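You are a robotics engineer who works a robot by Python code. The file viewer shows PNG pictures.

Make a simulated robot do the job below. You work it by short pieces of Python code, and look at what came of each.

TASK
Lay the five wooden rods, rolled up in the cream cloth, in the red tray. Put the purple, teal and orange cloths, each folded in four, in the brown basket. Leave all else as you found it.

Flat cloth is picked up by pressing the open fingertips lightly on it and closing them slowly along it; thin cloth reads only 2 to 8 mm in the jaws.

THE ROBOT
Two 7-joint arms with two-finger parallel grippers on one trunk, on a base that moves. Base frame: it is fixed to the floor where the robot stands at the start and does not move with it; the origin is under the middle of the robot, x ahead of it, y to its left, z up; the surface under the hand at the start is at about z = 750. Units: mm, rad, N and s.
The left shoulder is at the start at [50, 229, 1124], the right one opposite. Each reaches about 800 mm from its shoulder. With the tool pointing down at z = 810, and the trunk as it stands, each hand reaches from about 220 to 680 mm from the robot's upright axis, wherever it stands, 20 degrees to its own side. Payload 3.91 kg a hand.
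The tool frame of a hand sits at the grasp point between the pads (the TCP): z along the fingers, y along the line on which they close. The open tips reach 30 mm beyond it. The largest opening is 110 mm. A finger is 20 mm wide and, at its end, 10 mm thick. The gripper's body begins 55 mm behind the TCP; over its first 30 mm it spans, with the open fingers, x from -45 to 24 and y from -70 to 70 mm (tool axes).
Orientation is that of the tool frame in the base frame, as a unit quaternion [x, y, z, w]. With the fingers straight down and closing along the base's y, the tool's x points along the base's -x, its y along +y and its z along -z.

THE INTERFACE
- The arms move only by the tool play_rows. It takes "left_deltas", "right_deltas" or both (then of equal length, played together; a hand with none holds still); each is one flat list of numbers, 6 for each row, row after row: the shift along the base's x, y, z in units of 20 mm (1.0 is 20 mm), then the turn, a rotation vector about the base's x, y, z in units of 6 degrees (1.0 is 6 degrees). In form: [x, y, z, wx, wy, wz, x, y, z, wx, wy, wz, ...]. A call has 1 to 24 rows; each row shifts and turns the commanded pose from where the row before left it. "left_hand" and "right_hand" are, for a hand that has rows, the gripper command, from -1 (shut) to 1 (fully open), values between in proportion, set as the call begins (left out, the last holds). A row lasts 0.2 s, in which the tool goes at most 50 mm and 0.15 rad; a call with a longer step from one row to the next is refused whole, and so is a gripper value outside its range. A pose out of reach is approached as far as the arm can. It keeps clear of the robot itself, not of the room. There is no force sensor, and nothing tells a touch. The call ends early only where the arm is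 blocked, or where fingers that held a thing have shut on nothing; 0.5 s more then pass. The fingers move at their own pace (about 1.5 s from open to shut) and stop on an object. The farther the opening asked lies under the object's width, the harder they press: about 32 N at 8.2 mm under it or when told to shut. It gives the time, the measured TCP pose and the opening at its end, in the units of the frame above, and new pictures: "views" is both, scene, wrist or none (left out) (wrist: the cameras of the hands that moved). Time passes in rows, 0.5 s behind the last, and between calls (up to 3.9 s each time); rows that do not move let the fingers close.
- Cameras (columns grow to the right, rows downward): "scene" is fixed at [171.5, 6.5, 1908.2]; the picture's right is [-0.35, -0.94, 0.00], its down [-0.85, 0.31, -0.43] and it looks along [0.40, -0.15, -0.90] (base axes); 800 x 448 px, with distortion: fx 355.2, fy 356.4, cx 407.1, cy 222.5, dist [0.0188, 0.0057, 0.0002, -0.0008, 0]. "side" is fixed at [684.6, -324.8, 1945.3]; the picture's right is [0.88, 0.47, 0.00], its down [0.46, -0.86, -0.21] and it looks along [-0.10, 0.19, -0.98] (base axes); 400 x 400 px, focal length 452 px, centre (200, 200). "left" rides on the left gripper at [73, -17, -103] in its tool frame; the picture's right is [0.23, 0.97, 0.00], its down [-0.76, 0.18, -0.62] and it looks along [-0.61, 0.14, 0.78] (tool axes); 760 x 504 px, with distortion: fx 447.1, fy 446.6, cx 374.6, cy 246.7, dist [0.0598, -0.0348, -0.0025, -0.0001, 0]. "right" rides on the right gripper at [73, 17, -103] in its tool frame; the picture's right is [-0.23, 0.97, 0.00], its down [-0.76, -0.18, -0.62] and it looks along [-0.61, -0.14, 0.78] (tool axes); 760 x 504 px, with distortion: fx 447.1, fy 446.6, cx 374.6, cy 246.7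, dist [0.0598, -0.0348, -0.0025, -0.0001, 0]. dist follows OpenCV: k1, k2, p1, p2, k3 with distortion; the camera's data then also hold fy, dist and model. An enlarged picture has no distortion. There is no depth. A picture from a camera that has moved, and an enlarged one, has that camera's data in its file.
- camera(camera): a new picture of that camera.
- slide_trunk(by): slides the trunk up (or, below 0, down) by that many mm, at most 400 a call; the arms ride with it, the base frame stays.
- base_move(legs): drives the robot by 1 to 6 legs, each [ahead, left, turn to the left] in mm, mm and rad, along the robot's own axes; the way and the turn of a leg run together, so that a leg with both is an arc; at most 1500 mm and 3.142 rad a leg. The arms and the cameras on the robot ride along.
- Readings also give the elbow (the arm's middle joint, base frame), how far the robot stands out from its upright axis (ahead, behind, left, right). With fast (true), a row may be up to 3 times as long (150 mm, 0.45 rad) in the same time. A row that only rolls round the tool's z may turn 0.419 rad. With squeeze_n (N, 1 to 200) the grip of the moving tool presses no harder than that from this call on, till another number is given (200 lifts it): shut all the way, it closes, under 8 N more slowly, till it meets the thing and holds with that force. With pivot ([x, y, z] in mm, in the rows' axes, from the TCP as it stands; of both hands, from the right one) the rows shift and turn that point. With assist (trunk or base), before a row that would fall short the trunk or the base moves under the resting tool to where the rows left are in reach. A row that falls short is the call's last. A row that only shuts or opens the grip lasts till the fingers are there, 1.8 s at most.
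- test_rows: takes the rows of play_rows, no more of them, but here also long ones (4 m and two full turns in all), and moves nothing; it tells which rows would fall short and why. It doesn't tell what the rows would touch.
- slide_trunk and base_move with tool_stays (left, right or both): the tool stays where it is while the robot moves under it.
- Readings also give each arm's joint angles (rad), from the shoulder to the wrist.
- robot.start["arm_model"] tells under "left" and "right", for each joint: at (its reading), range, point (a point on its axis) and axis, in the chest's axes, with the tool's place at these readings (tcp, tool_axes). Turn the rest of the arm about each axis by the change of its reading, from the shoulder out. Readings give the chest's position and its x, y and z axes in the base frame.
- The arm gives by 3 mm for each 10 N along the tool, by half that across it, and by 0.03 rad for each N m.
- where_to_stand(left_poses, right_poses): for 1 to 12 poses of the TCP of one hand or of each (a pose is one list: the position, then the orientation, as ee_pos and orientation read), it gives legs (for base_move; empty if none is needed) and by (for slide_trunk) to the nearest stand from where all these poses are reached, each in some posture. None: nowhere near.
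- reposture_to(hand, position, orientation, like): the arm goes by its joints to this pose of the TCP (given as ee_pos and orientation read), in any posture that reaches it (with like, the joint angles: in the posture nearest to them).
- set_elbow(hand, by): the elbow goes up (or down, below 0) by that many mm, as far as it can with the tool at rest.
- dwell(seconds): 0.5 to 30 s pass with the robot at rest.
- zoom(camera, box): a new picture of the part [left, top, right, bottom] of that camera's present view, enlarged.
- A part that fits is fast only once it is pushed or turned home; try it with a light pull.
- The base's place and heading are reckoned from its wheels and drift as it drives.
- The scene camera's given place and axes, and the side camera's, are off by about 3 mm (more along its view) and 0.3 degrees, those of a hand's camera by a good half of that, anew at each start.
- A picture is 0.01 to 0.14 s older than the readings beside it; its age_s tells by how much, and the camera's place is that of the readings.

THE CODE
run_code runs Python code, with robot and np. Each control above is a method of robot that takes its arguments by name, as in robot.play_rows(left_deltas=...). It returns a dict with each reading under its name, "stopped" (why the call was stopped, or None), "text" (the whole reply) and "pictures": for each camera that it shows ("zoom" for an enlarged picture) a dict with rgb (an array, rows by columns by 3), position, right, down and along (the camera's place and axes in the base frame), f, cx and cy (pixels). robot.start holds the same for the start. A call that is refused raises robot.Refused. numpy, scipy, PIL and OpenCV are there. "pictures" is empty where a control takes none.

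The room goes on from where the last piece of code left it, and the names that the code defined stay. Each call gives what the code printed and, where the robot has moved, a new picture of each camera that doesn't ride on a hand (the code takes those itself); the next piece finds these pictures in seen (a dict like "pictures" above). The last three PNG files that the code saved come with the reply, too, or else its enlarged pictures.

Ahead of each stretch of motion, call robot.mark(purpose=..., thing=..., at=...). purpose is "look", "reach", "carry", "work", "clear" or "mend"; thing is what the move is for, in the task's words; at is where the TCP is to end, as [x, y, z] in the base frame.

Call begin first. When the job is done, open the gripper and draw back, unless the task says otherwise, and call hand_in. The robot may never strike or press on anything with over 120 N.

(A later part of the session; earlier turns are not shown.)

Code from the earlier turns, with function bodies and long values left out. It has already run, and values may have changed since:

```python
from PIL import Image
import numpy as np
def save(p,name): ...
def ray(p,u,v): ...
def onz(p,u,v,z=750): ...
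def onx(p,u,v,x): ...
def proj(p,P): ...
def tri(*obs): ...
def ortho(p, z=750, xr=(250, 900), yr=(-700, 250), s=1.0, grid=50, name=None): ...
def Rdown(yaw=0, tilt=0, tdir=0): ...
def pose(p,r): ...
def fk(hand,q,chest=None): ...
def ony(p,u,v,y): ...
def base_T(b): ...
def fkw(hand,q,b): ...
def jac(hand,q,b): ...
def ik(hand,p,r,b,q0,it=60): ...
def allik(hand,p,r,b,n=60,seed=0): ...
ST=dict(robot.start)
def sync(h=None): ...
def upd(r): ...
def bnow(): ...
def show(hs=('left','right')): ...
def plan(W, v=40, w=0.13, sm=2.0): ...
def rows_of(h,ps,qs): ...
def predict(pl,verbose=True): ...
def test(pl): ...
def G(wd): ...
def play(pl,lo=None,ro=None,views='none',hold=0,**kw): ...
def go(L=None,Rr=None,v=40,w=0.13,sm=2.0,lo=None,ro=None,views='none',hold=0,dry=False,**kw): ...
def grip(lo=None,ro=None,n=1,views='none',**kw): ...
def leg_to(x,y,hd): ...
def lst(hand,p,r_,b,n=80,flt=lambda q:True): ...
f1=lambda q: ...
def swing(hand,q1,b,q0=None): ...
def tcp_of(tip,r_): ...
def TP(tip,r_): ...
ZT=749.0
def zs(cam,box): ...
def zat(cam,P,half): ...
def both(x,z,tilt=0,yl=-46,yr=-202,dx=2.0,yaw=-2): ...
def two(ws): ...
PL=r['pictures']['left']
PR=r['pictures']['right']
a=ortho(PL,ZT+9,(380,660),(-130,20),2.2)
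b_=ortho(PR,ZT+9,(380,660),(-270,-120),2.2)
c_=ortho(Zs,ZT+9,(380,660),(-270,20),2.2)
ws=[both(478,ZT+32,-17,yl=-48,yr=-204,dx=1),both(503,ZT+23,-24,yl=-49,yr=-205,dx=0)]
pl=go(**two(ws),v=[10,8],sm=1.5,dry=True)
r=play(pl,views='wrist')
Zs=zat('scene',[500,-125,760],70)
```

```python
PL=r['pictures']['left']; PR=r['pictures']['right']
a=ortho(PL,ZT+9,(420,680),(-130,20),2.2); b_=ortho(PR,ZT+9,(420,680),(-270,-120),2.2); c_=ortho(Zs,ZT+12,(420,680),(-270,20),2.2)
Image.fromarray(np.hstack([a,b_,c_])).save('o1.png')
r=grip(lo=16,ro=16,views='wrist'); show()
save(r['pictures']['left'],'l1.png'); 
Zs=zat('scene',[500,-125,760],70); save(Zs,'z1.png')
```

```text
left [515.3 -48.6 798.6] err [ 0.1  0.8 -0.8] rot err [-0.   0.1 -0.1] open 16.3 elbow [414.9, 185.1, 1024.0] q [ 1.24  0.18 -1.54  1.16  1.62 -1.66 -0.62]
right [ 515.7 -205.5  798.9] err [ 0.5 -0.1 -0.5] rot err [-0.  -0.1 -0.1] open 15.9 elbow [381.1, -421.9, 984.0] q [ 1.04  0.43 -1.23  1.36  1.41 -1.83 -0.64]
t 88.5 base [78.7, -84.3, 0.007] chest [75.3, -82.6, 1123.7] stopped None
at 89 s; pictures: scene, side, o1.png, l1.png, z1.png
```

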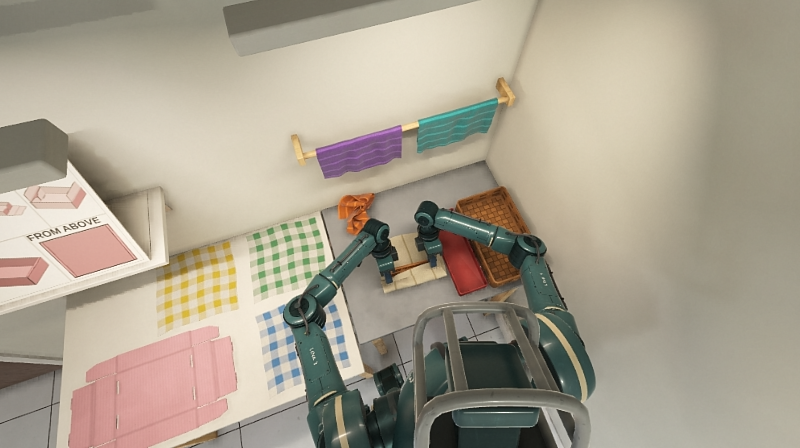

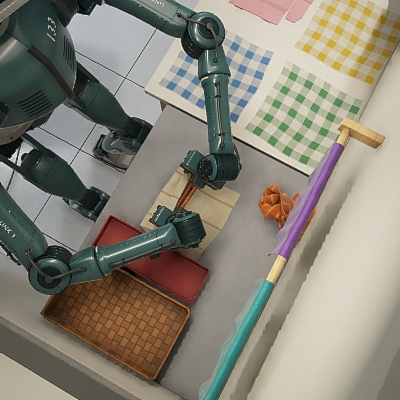

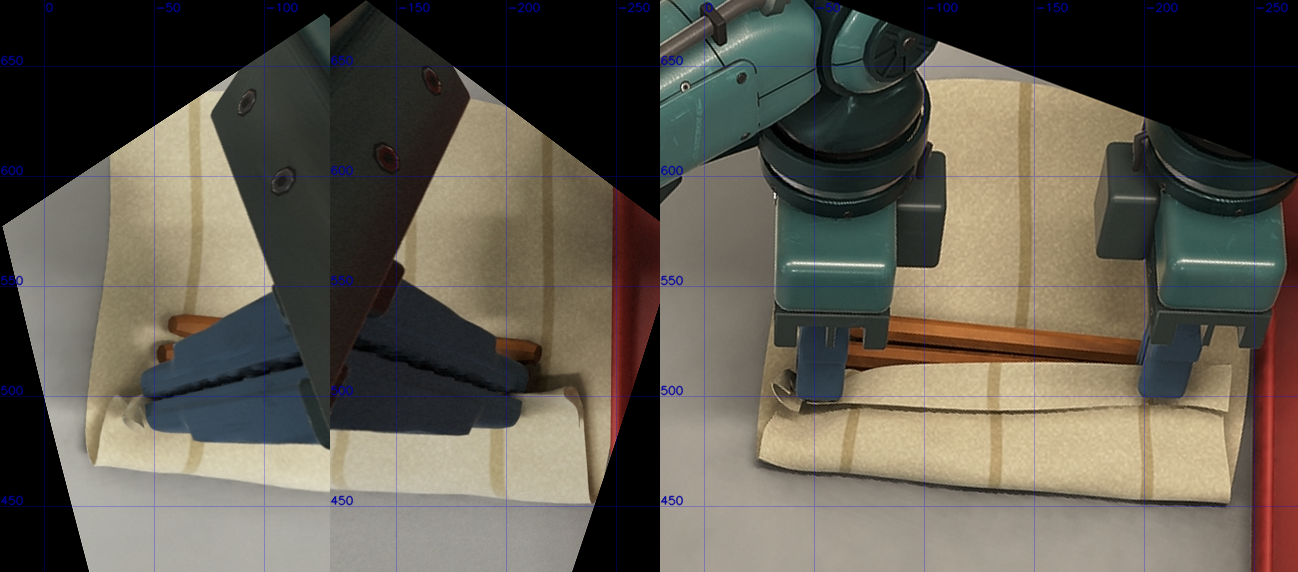

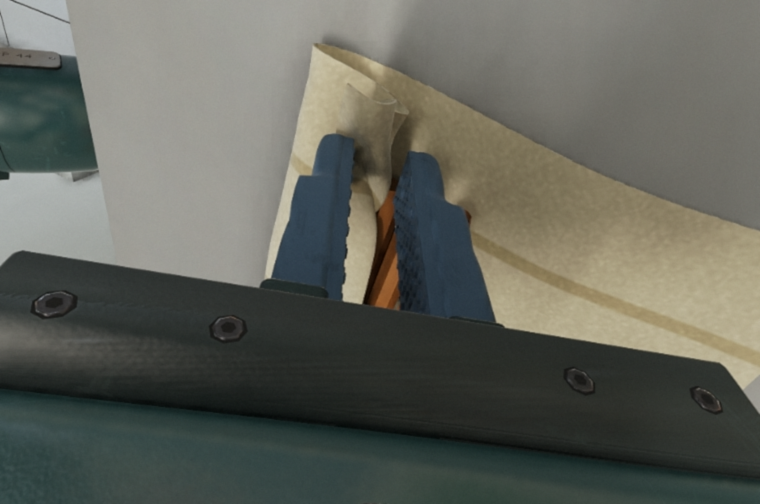

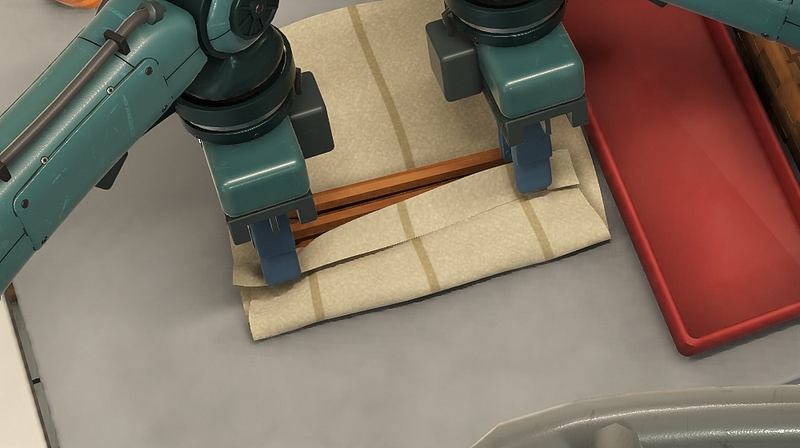

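```python
def both2(xl,xr,zl,zr,tilt=0,yl=-46,yr=-202,yaw=-2):
    td=(0 if tilt>=0 else 180)+yaw
    return TP([xl,yl,zl],Rdown(-90+yaw,abs(tilt),td)),TP([xr,yr,zr],Rdown(90+yaw,abs(tilt),td))
ws=[both2(506,506,ZT+19,ZT+18.5,0,-60,-198),both2(535,530,ZT+17,ZT+16.5,0,-63,-198),both2(566,556,ZT+14,ZT+14,0,-64,-200)]
pl=go(**two(ws),v=[10,10,10],w=.12,sm=1.0,dry=True)
r=play(pl,views='wrist'); show()
save(r['pictures']['left'],'l1.png'); save(r['pictures']['right'],'r1.png')
Zs=zat('scene',[520,-125,760],70); save(Zs,'z1.png')
```

```text
pred left rows 11 q [ 1.28  0.2  -1.6   1.3   1.32 -1.41 -0.49] elbow [ 418.  192. 1036.] min y 192.0 max err 0.0
pred right rows 11 q [ 1.04  0.49 -1.27  1.54  1.11 -1.59 -0.55] elbow [ 374. -440.  987.] min y -458.0 max err 0.0
test: every row is in reach
left [566.2 -63.9 793. ] err [0.2 0.1 0. ] rot err [0.1 0.2 0.1] open 16.3 elbow [418.1, 190.9, 1035.0] q [ 1.28  0.2  -1.6   1.29  1.32 -1.42 -0.5 ]
right [ 556.2 -200.4  793. ] err [ 0.2 -0.4  0. ] rot err [0.  0.2 0.1] open 15.9 elbow [373.9, -439.1, 984.9] q [ 1.04  0.49 -1.26  1.54  1.11 -1.6  -0.56]
t 91.0 base [78.7, -84.3, 0.007] chest [75.0, -82.8, 1123.2] stopped None
at 91 s; pictures: scene, side, l1.png, r1.png, z1.png
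```

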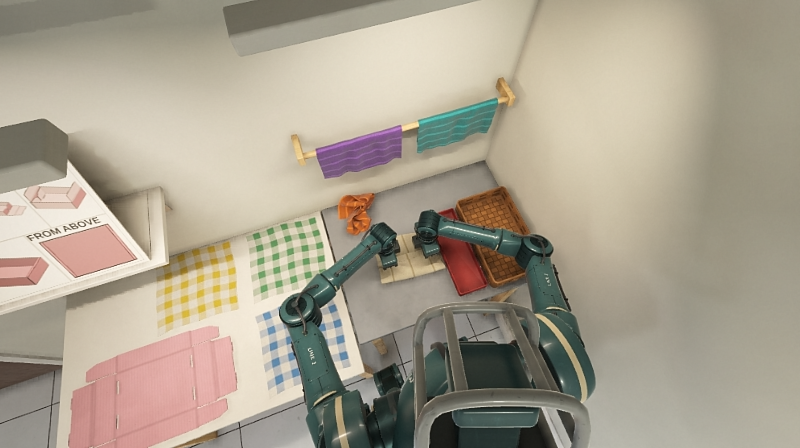

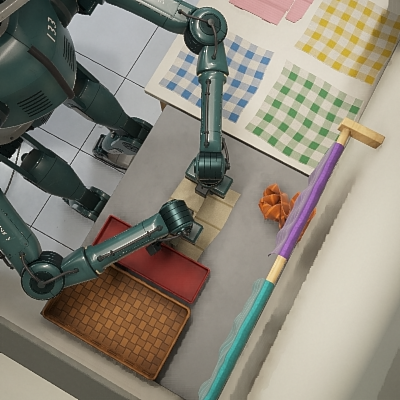

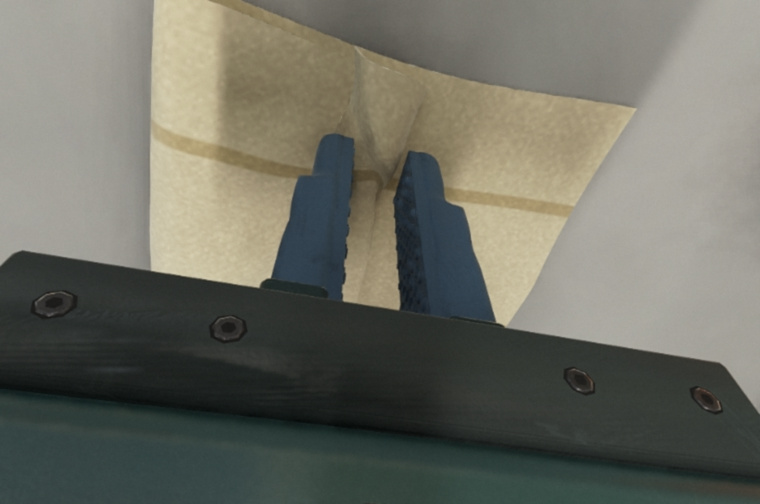

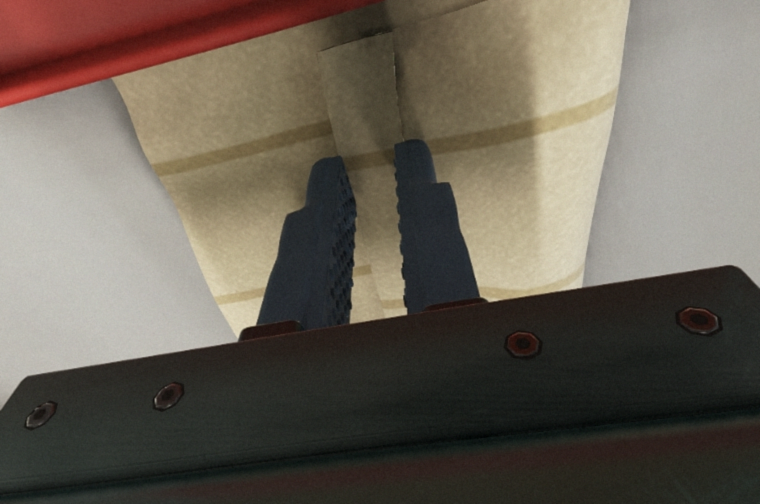

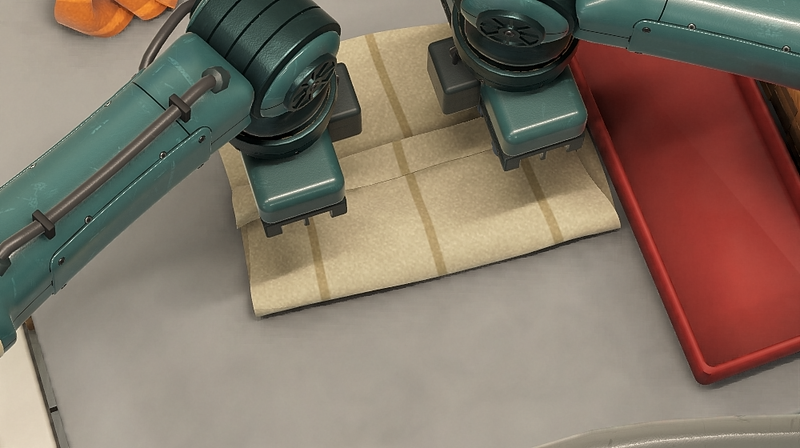

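```python
PL=r['pictures']['left']; PR=r['pictures']['right']
a=ortho(PL,ZT+4,(440,680),(-130,20),2.2); b_=ortho(PR,ZT+4,(440,680),(-270,-120),2.2); c_=ortho(Zs,ZT+6,(440,680),(-270,20),2.2)
Image.fromarray(np.hstack([a,b_,c_])).save('o1.png')
save(zs('left',[220,0,520,200]),'zl.png'); save(zs('right',[220,0,520,200]),'zr.png')
```

```text
at 91 s; pictures: o1.png, zl.png, zr.png
```

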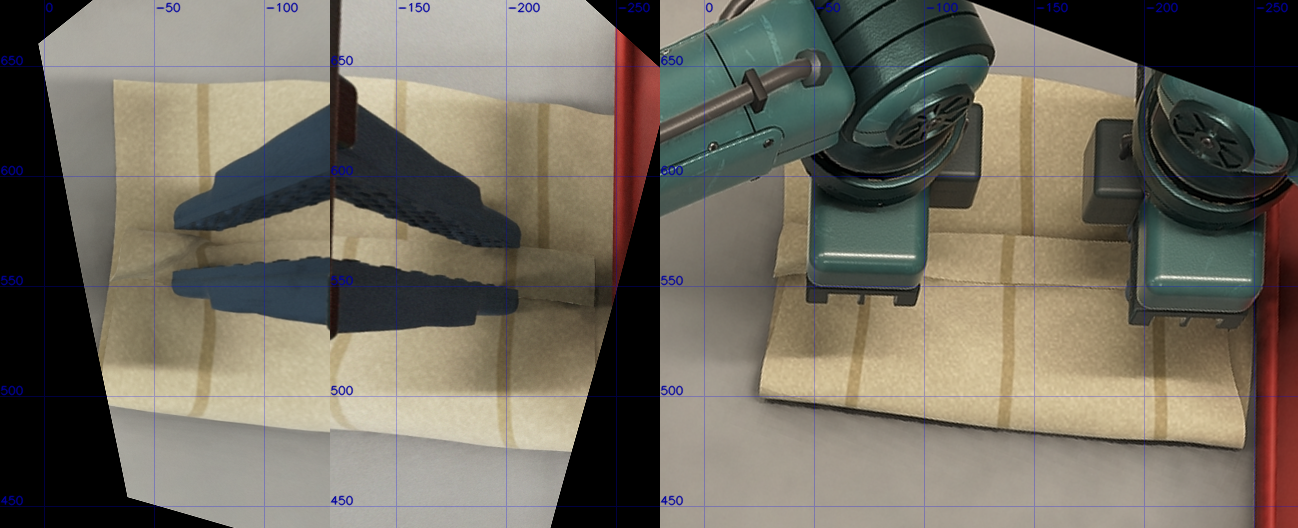

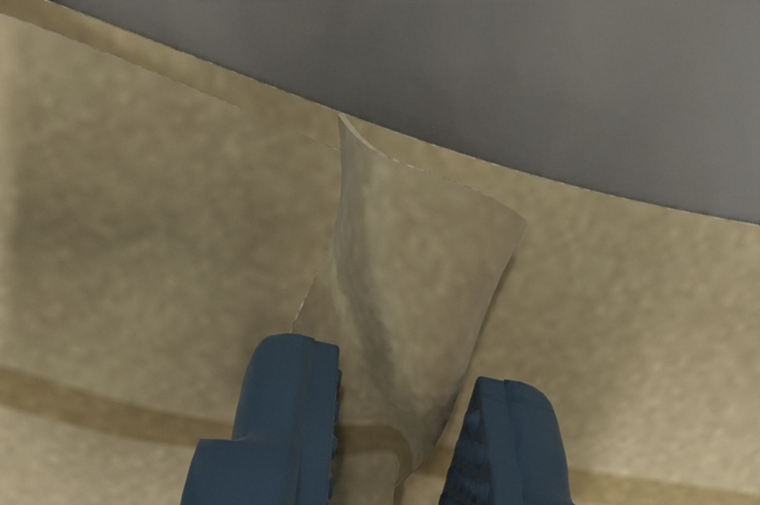

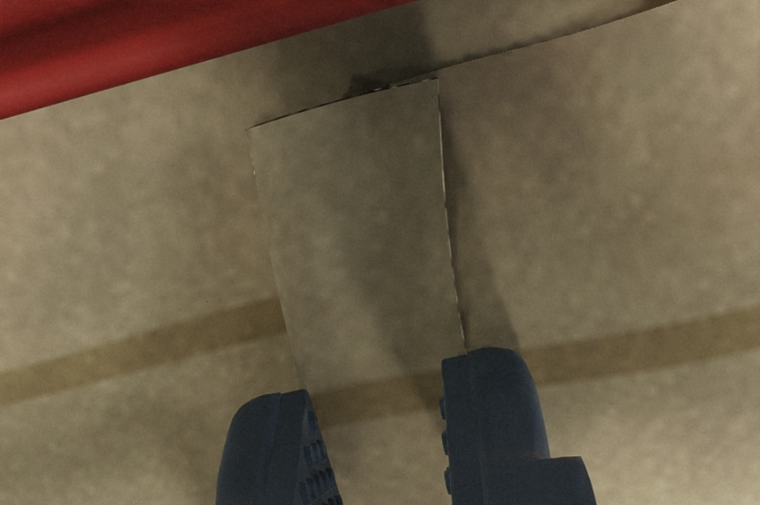

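```python
robot.mark(purpose='work',thing='cream cloth: tuck the flap against the rods',at=[500,-130,781])
go(**two([both2(560,550,ZT+27,ZT+27,0,-66,-198,-4)]),v=12,sm=1.0)
ws=[both2(529,521,ZT+26,ZT+26,0,-68,-198,-4),both2(529,521,ZT+26,ZT+26,0,-68,-198,-4)]
go(**two(ws[:1]),v=8,sm=1.5,lo=104,ro=104,squeeze_n=200)
ws=[both2(529,521,ZT+3,ZT+2,0,-68,-198,-4)]
r=go(**two(ws),v=10,sm=1.5,views='wrist'); show()
save(r['pictures']['left'],'l1.png'); save(r['pictures']['right'],'r1.png')
Zs=zat('scene',[520,-125,760],70); save(Zs,'z1.png')
```

```text
left [529.1 -67.9 781.3] err [ 0.1  0.1 -0.7] rot err [0.1 0.1 0.1] open 103.6 elbow [412.0, 203.0, 1025.0] q [ 1.24  0.24 -1.62  1.44  1.27 -1.41 -0.41]
right [ 521.2 -197.9  780.1] err [ 0.2  0.1 -0.9] rot err [-0.  -0.2  0.1] open 104.2 elbow [361.0, -452.1, 976.2] q [ 0.98  0.54 -1.28  1.68  1.07 -1.58 -0.44]
t 94.7 base [78.7, -84.3, 0.007] chest [74.9, -82.6, 1123.9] stopped None
at 95 s; pictures: scene, side, l1.png, r1.png, z1.png
```

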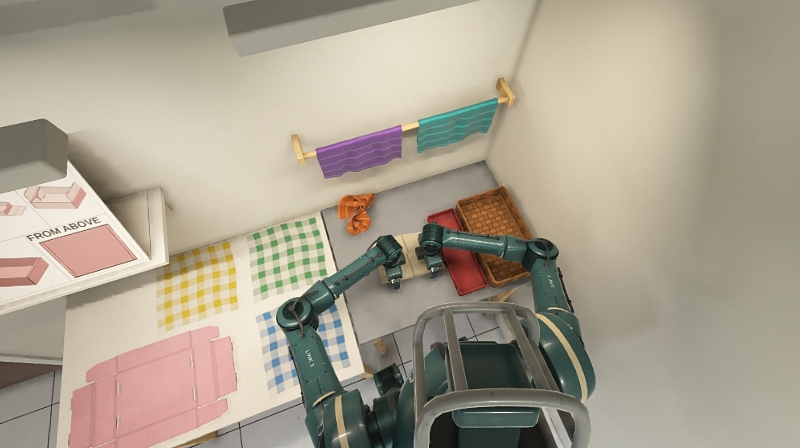

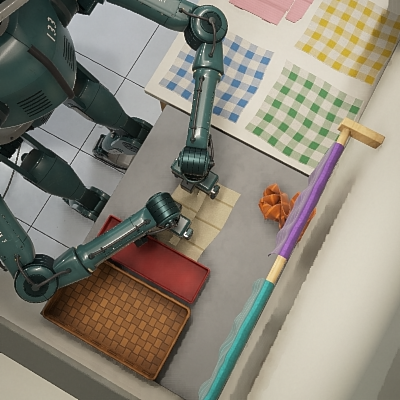

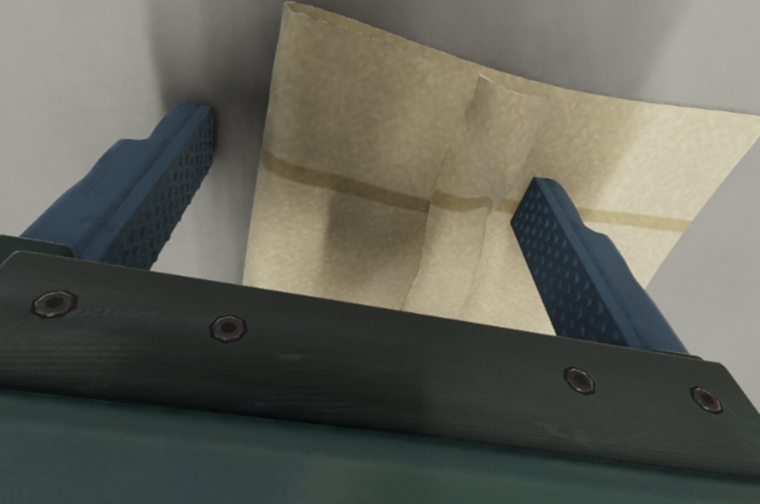

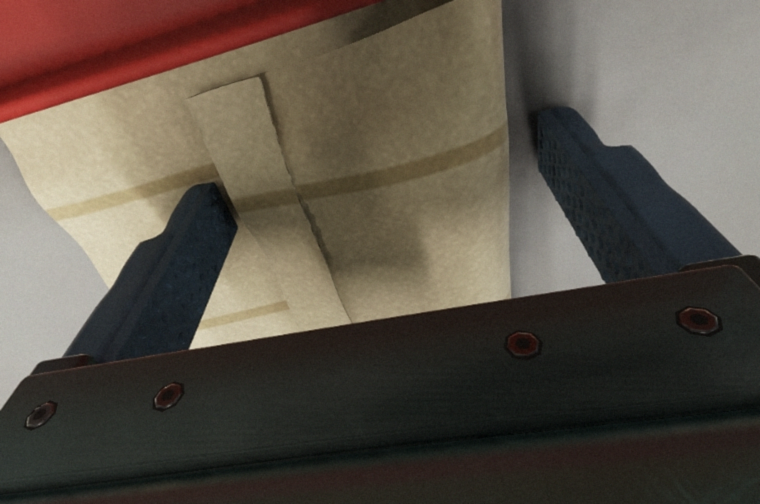

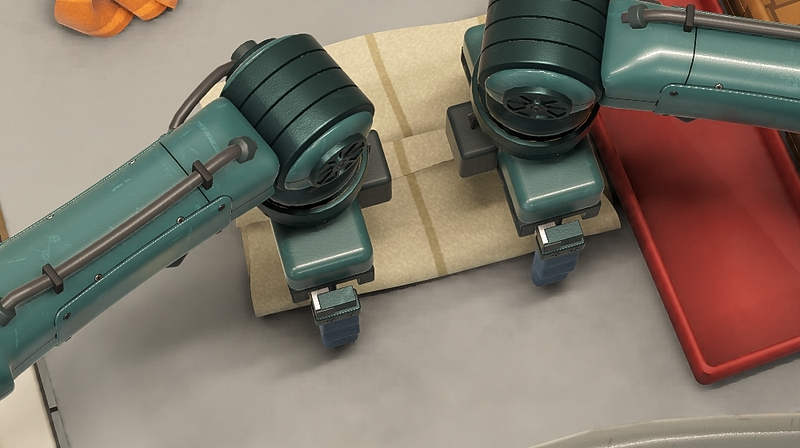

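```python
ws=[both2(500,492,ZT+3,ZT+2,0,-66,-196,-4)]
r=go(**two(ws),v=5,sm=1.0,views='wrist'); show()
save(r['pictures']['left'],'l1.png'); save(r['pictures']['right'],'r1.png')
Zs=zat('side',[530,-135,760],55); save(Zs,'z1.png')
```

```text
left [500.8 -65.7 781.2] err [ 0.8  0.3 -0.8] rot err [ 0.2 -0.   0.2] open 103.6 elbow [410.0, 214.7, 1024.8] q [ 1.25  0.28 -1.65  1.57  1.25 -1.41 -0.31]
right [ 492.3 -196.2  780.7] err [ 0.3 -0.2 -0.3] rot err [-0.  -0.2  0.1] open 104.2 elbow [352.0, -461.9, 971.0] q [ 0.96  0.58 -1.29  1.79  1.06 -1.6  -0.36]
t 96.4 base [78.7, -84.3, 0.007] chest [74.9, -82.6, 1123.4] stopped None
at 97 s; pictures: scene, side, l1.png, r1.png, z1.png
```

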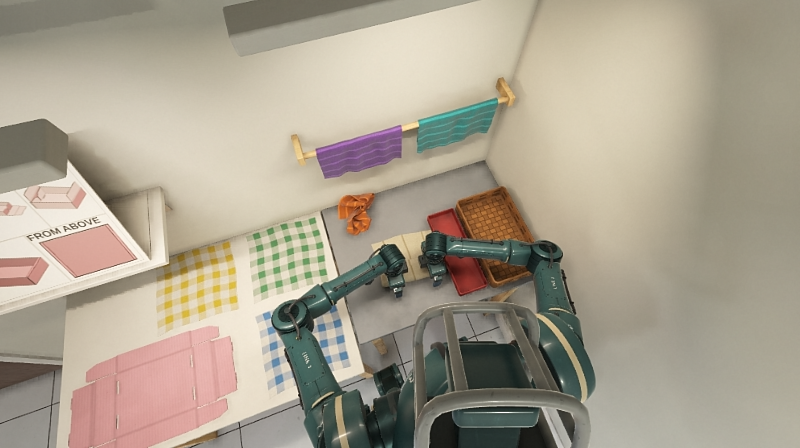

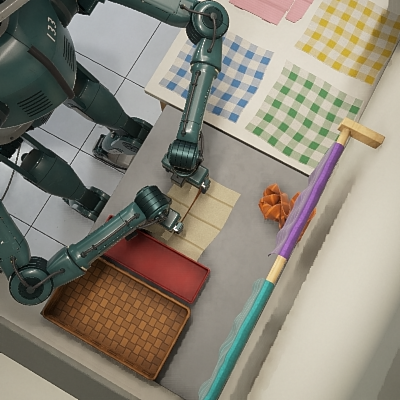

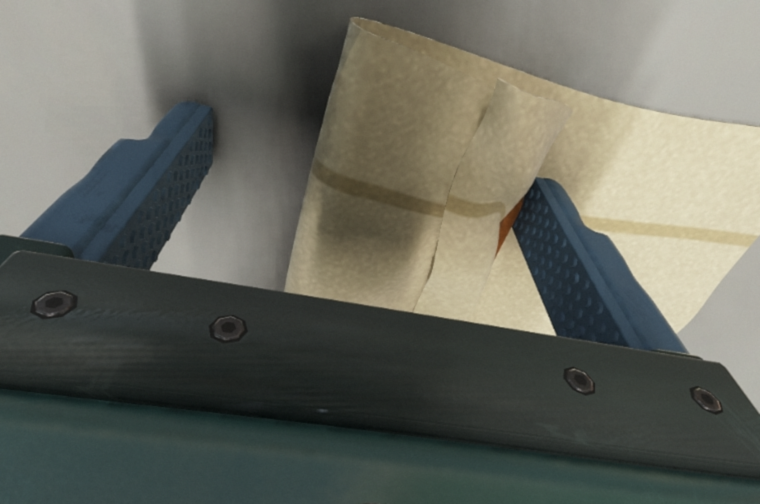

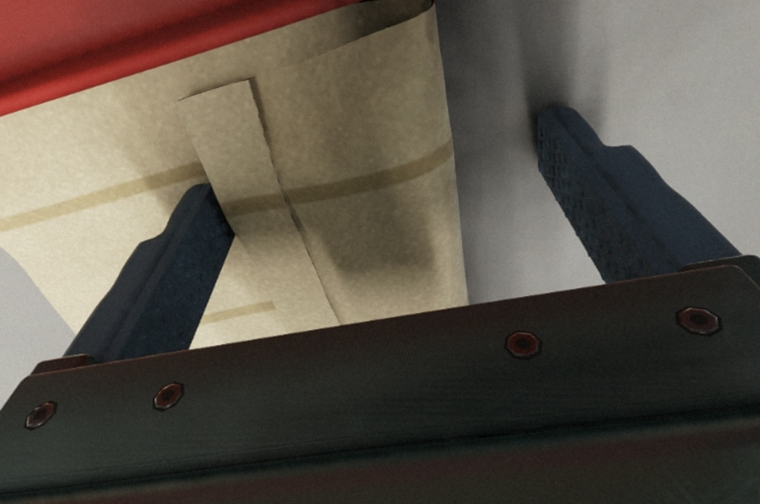

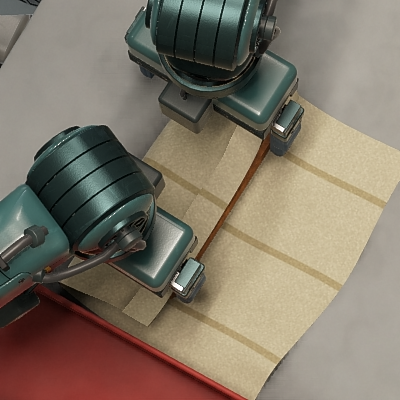

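```python
ws=[both2(517,508,ZT+3,ZT+2,0,-66,-196,-4)]
r=go(**two(ws),v=9,sm=1.0,lo=70,ro=70); show()
ws=[both2(505,496,ZT+3,ZT+2,0,-66,-196,-4)]
r=go(**two(ws),v=3,sm=1.0,lo=42,ro=42,squeeze_n=7,hold=2,views='wrist'); show()
save(r['pictures']['left'],'l1.png'); save(r['pictures']['right'],'r1.png')
Zs=zat('side',[520,-135,760],55); save(Zs,'z1.png')
```

```text
left [517.2 -66.3 781.4] err [ 0.2 -0.3 -0.6] rot err [0.1 0.1 0.2] open 69.9 elbow [412.0, 209.0, 1025.9] q [ 1.25  0.26 -1.64  1.5   1.27 -1.41 -0.37]
right [ 508.5 -196.2  780.3] err [ 0.5 -0.2 -0.7] rot err [-0.  -0.2  0.1] open 70.3 elbow [356.9, -456.0, 972.9] q [ 0.97  0.55 -1.29  1.73  1.06 -1.59 -0.4 ]
t 97.4 base [78.7, -84.3, 0.007] chest [74.9, -82.6, 1123.4] stopped None
left [504.9 -65.8 781.4] err [-0.1  0.2 -0.6] rot err [ 0.2 -0.   0.1] open 54.3 elbow [410.2, 213.9, 1024.9] q [ 1.24  0.28 -1.64  1.56  1.26 -1.41 -0.33]
right [ 496.6 -196.5  780.7] err [ 0.6 -0.5 -0.3] rot err [-0.  -0.2  0.1] open 54.4 elbow [352.9, -461.0, 970.9] q [ 0.96  0.57 -1.29  1.78  1.06 -1.6  -0.37]
t 98.9 base [78.7, -84.3, 0.007] chest [74.9, -82.6, 1123.4] stopped None
at 100 s; pictures: scene, side, l1.png, r1.png, z1.png
```

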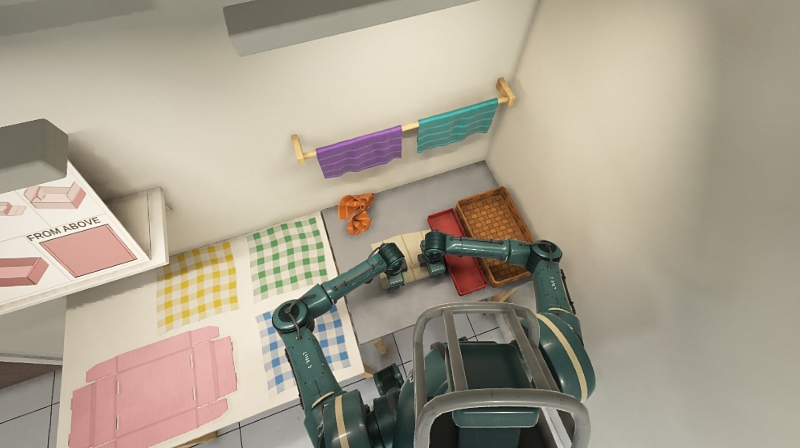

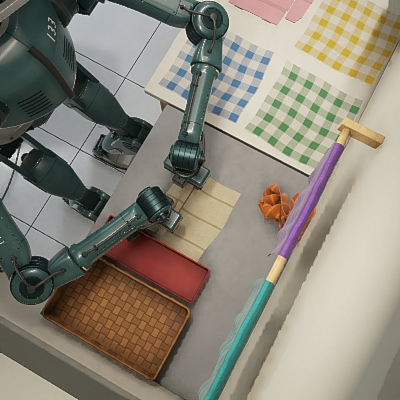

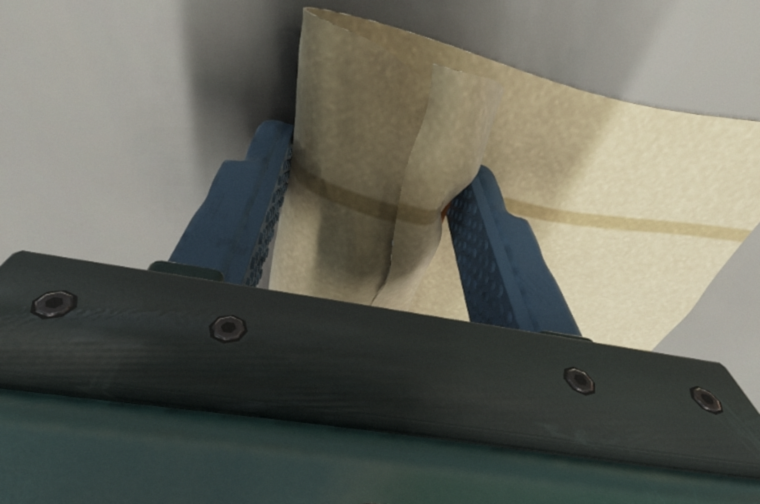

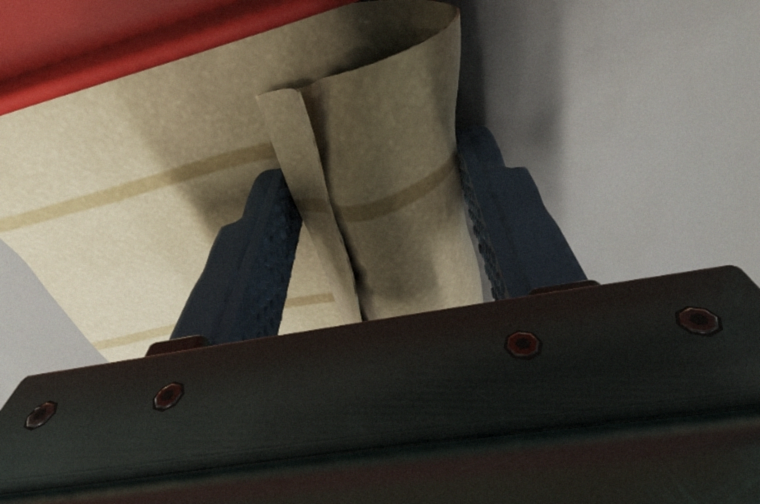

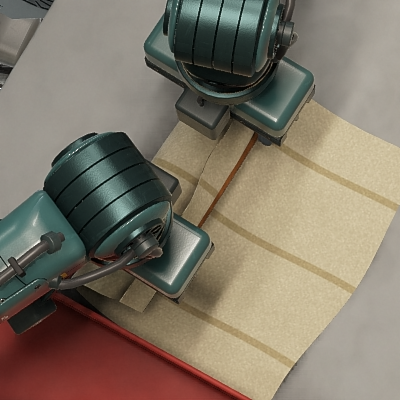

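```python
r=grip(lo=41,ro=41,squeeze_n=14,n=3,views='wrist'); show()
save(r['pictures']['left'],'l1.png'); save(r['pictures']['right'],'r1.png')
Zs=zat('side',[520,-135,760],55); save(Zs,'z1.png')
```

```text
left [505.  -65.8 781.7] err [ 0.   0.2 -0.3] rot err [0.1 0.1 0. ] open 53.9 elbow [410.2, 213.9, 1024.9] q [ 1.25  0.28 -1.64  1.55  1.26 -1.41 -0.33]
right [ 497.  -196.6  780.9] err [ 1.  -0.6 -0.1] rot err [0.2 0.2 0.2] open 54.0 elbow [353.1, -461.0, 972.0] q [ 0.96  0.57 -1.29  1.77  1.06 -1.6  -0.38]
t 102.8 base [78.7, -84.3, 0.007] chest [74.8, -82.6, 1123.4] stopped None
at 103 s; pictures: scene, side, l1.png, r1.png, z1.png
```

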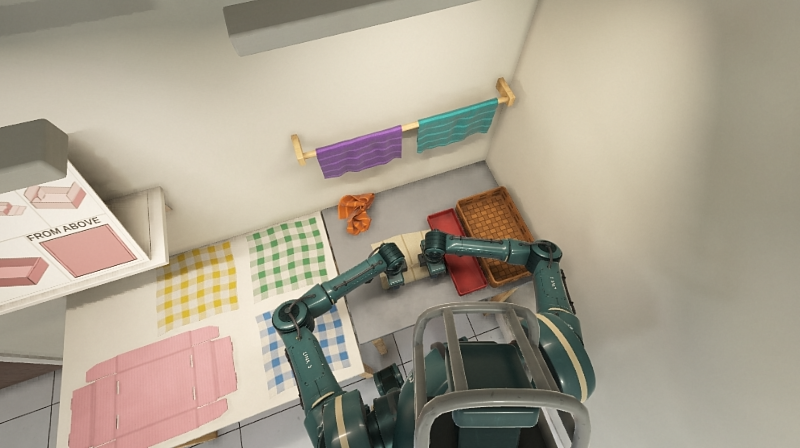

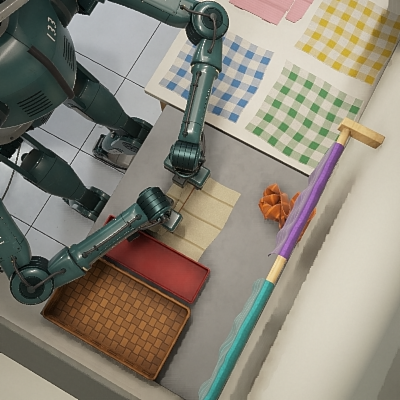

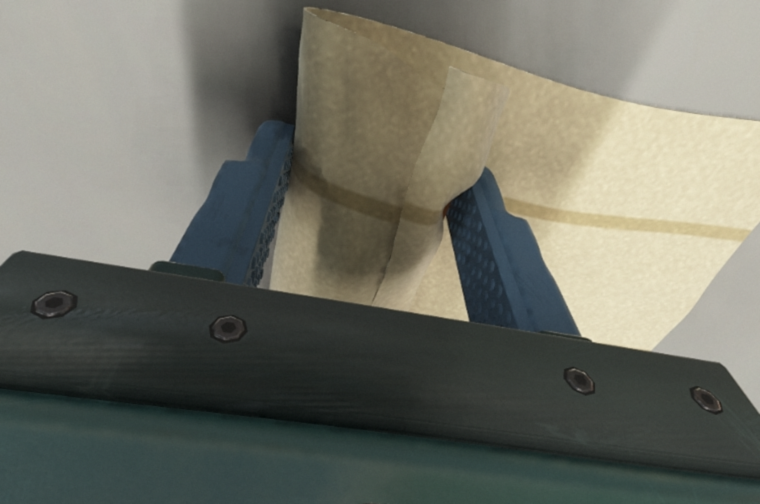

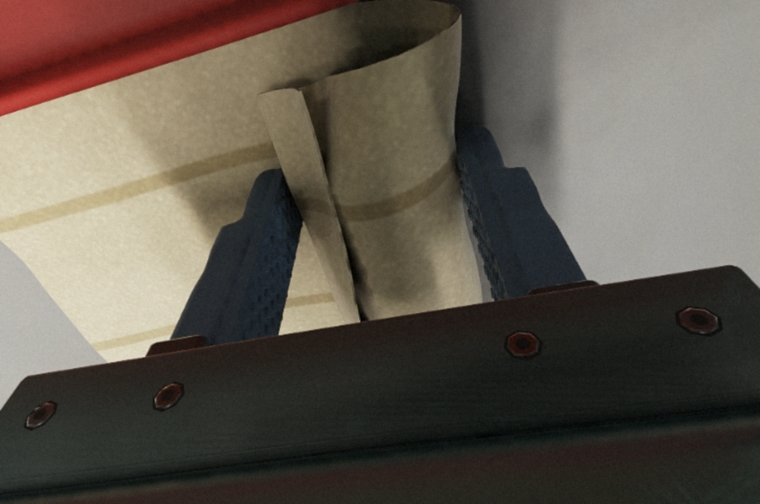

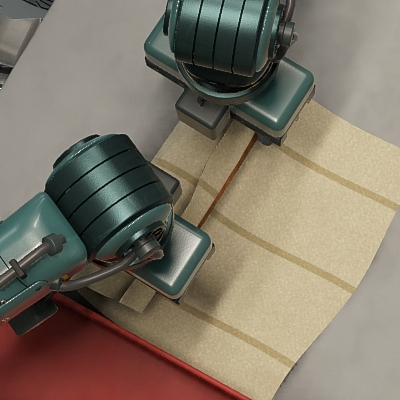

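```python
robot.mark(purpose='reach',thing='far edge of the cream cloth',at=[620,-140,780])
grip(lo=74,ro=74,squeeze_n=200)
go(**two([both2(508,499,ZT+30,ZT+30,0,-65,-198,-4),both2(540,531,ZT+46,ZT+46,0,-64,-205,-4)]),v=[16,22],sm=1.5)
r=go(**two([both2(610,600,ZT+34,ZT+34,0,-62,-217,-4)]),v=22,sm=1.5,lo=32,ro=32,views='wrist'); show()
PL=r['pictures']['left']; PR=r['pictures']['right']
save(PL,'l1.png'); save(PR,'r1.png')
Zs=zat('scene',[540,-125,760],70)
a=ortho(PL,ZT+1,(440,680),(-130,20),2.2); b_=ortho(PR,ZT+1,(440,680),(-270,-120),2.2); c_=ortho(Zs,ZT+6,(440,680),(-270,20),2.2)
Image.fromarray(np.hstack([a,b_,c_])).save('o1.png')
```

```text
left [610.8 -61.3 812.2] err [ 0.8  0.7 -0.8] rot err [0.1 0.2 0. ] open 31.6 elbow [423.0, 169.0, 1045.2] q [ 1.31  0.13 -1.54  1.08  1.35 -1.45 -0.69]
right [ 600.4 -216.5  812.6] err [ 0.4  0.5 -0.4] rot err [0.  0.2 0.4] open 32.7 elbow [387.0, -428.2, 1000.0] q [ 1.1   0.45 -1.22  1.37  1.14 -1.61 -0.66]
t 106.5 base [78.7, -84.3, 0.007] chest [74.9, -82.6, 1123.4] stopped None
at 107 s; pictures: scene, side, l1.png, r1.png, o1.png
```

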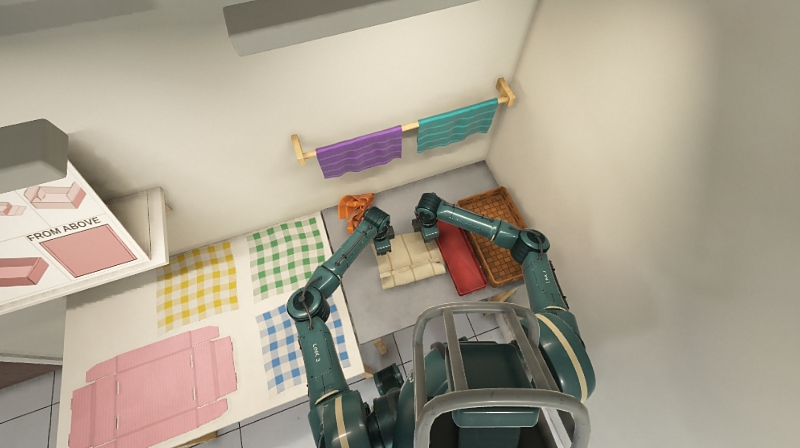

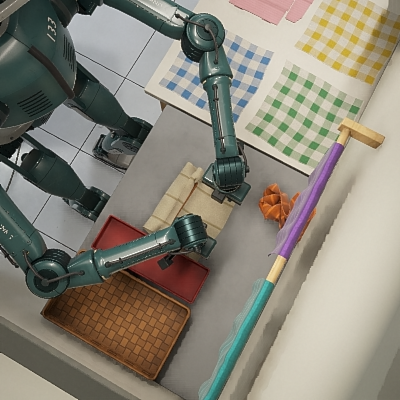

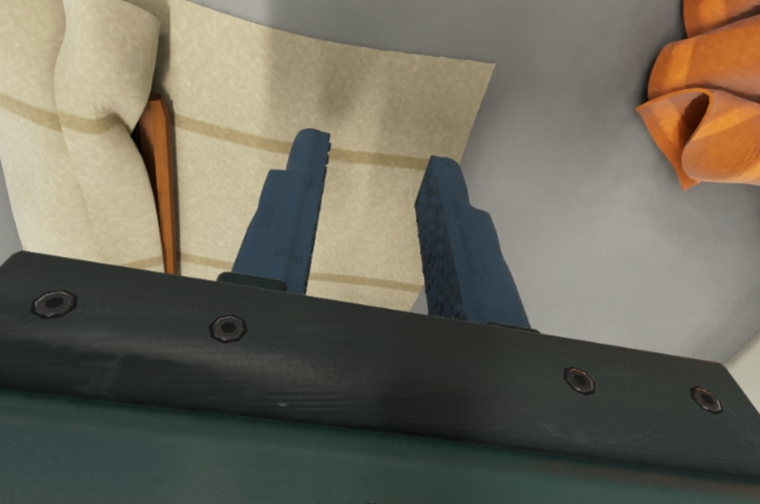

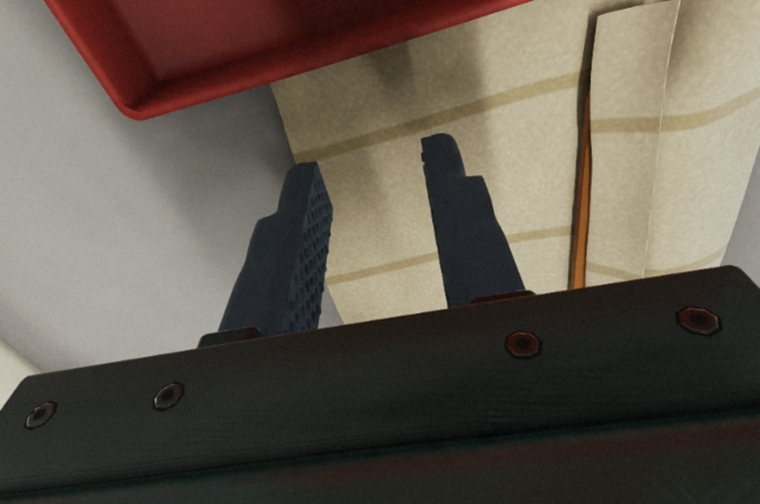

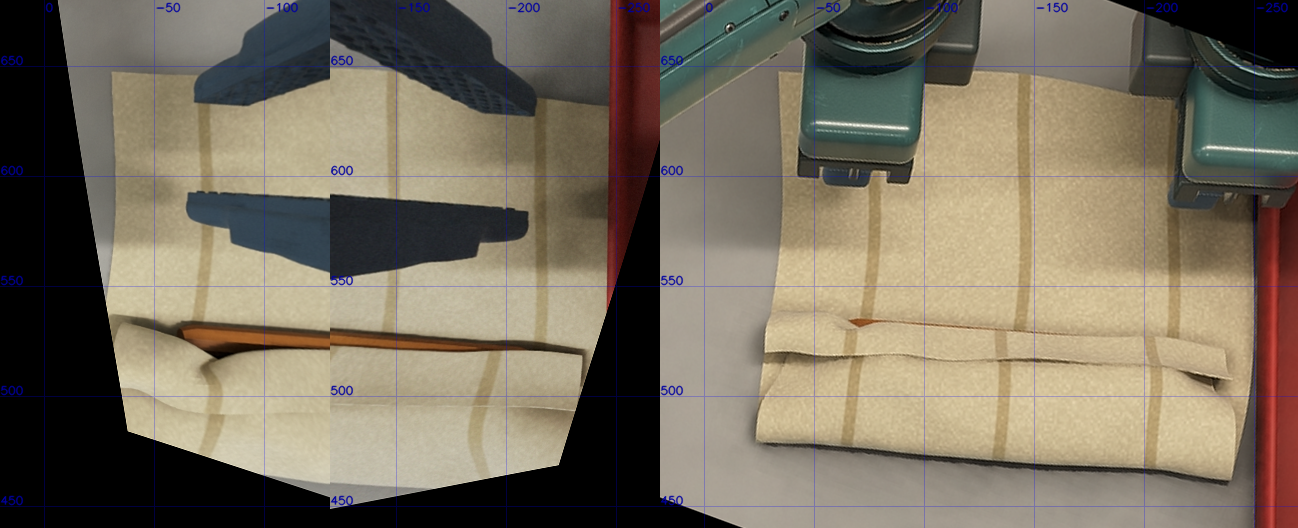

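```python
r=go(**two([both2(627,615,ZT+14,ZT+14,0,-62,-217,-4),both2(627,615,ZT+0.3,ZT-0.8,0,-62,-217,-4)]),v=[16,6],sm=1.5,lo=35,ro=35); show()
```

```text
left [627.3 -62.  779.3] err [0.3 0.  0. ] rot err [0.1 0.1 0. ] open 34.6 elbow [421.0, 145.0, 1035.1] q [ 1.28  0.05 -1.59  0.89  1.36 -1.37 -0.79]
right [ 615.9 -216.6  778.6] err [0.9 0.4 0.4] rot err [-0.1  0.1  0. ] open 34.6 elbow [390.0, -411.9, 993.1] q [ 1.09  0.4  -1.26  1.22  1.12 -1.52 -0.73]
t 108.4 base [78.7, -84.3, 0.007] chest [74.6, -82.6, 1124.5] stopped None
at 108 s; pictures: scene, side
```

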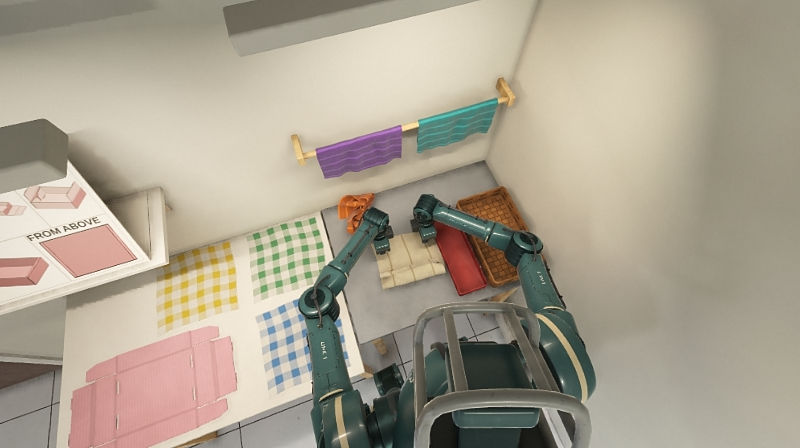

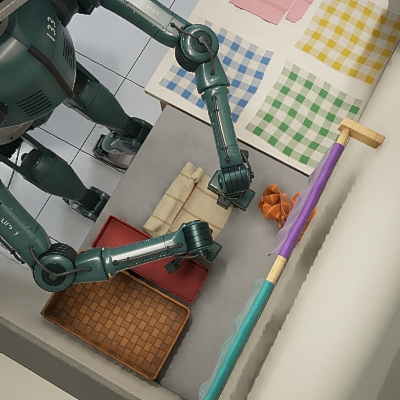

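```python
r=go(**two([both2(627,615,ZT-1.0,ZT-1.8,0,-62,-217,-4)]),v=6,sm=.5); show()
r=grip(lo=0,ro=0,views='wrist',squeeze_n=7); show()
save(r['pictures']['left'],'l1.png'); save(r['pictures']['right'],'r1.png')
```

```text
left [627.3 -61.9 779.2] err [0.3 0.1 1.2] rot err [0.1 0.1 0. ] open 34.6 elbow [421.0, 145.0, 1035.1] q [ 1.28  0.05 -1.59  0.89  1.36 -1.37 -0.79]
right [ 615.9 -216.6  778.5] err [0.9 0.4 1.3] rot err [-0.2  0.   0. ] open 34.8 elbow [390.0, -411.9, 993.1] q [ 1.09  0.4  -1.26  1.22  1.12 -1.52 -0.73]
t 108.8 base [78.7, -84.3, 0.007] chest [74.5, -82.6, 1124.5] stopped None
left [626.8 -62.1 779.3] err [-0.2 -0.1  1.3] rot err [-0.  -0.2 -0.1] open 2.2 elbow [419.9, 146.1, 1034.1] q [ 1.28  0.06 -1.58  0.9   1.36 -1.36 -0.79]
right [ 615.7 -216.3  778.5] err [0.7 0.7 1.3] rot err [-0.2  0.   0. ] open 2.2 elbow [390.0, -411.9, 993.1] q [ 1.09  0.4  -1.26  1.22  1.12 -1.52 -0.73]
t 111.8 base [78.7, -84.3, 0.007] chest [74.2, -82.5, 1124.5] stopped None
at 112 s; pictures: scene, side, l1.png, r1.png
```

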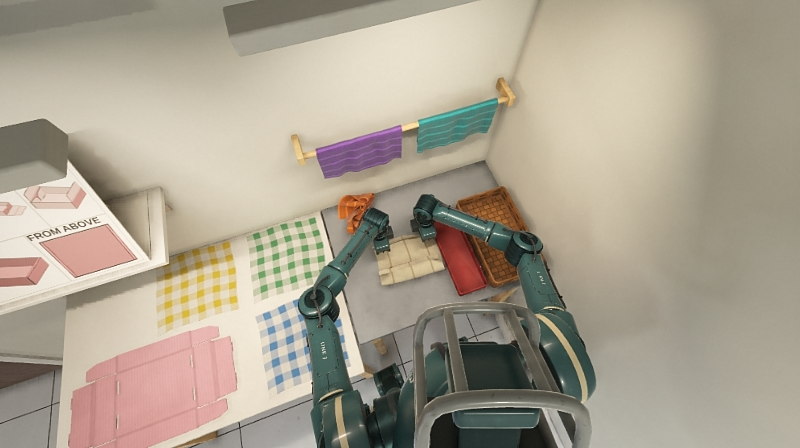

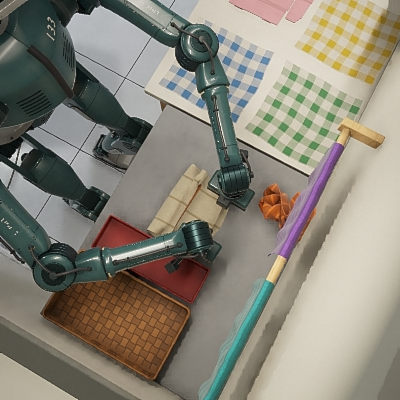

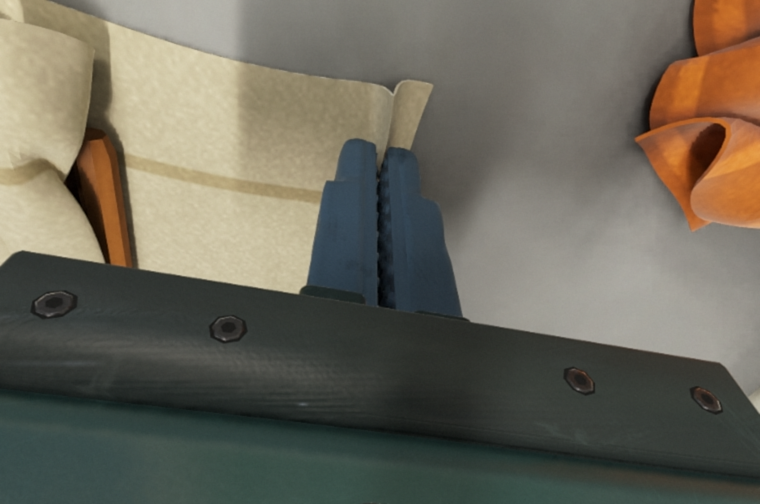

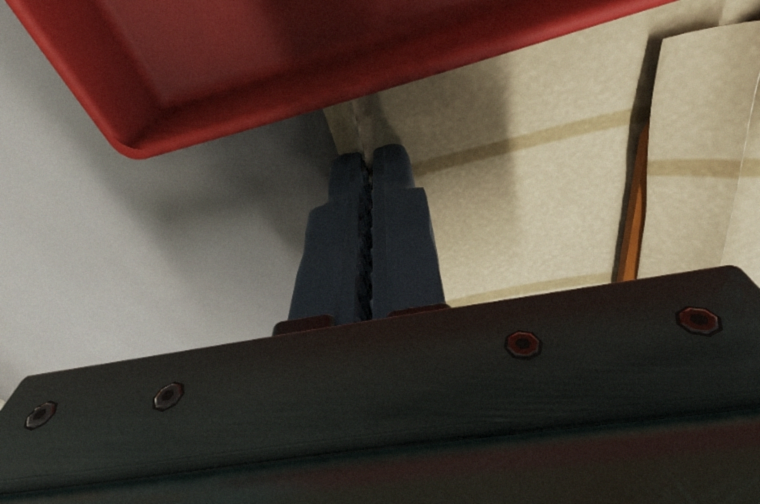

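```python
robot.mark(purpose='work',thing='cream cloth, rolled over the rods',at=[480,-132,805])
pts_=[(626,6,0,0),(613,39,3,1),(585,66,6,2),(549,75,10,4),(515,66,14,6),(495,47,18,7),(490,33,20,8)]
ws=[both2(x,x-12+dy*0.4,ZT+z,ZT+z-1.5,t,-62+dy,-217+dy,-4) for x,z,t,dy in pts_]
pl=go(**two(ws),v=[3,16,18,18,18,14,8],sm=1.5,dry=True)
r=play(pl,lo=0,ro=0,squeeze_n=25,views='wrist'); show(); print(ST['stands out'])
save(r['pictures']['left'],'l1.png'); save(r['pictures']['right'],'r1.png')
Zs=zat('side',[520,-135,760],55); save(Zs,'z1.png')
```

```text
pred left rows 17 q [ 1.3   0.38 -1.74  1.94  0.88 -1.41  0.01] elbow [ 404.  247. 1041.] min y 146.0 max err 0.0
pred right rows 17 q [ 0.93  0.7  -1.37  2.13  0.7  -1.58 -0.14] elbow [ 330. -495.  979.] min y -495.0 max err 0.0
test: every row is in reach
left [480.3 -53.1 809.2] err [ 0.5  0.2 -1. ] rot err [-0.1  0.1  0. ] open 1.8 elbow [404.1, 247.9, 1037.0] q [ 1.28  0.39 -1.73  1.94  0.87 -1.42  0.  ]
right [ 471.7 -208.3  808.4] err [ 0.7 -0.  -0.3] rot err [-0.1  0.3  0. ] open 1.9 elbow [332.0, -494.2, 978.9] q [ 0.94  0.7  -1.37  2.13  0.71 -1.58 -0.14]
t 115.6 base [78.7, -84.3, 0.007] chest [74.9, -82.5, 1123.4] stopped None
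[440.0, 300.0, 380.0, 480.0]
at 116 s; pictures: scene, side, l1.png, r1.png, z1.png
```

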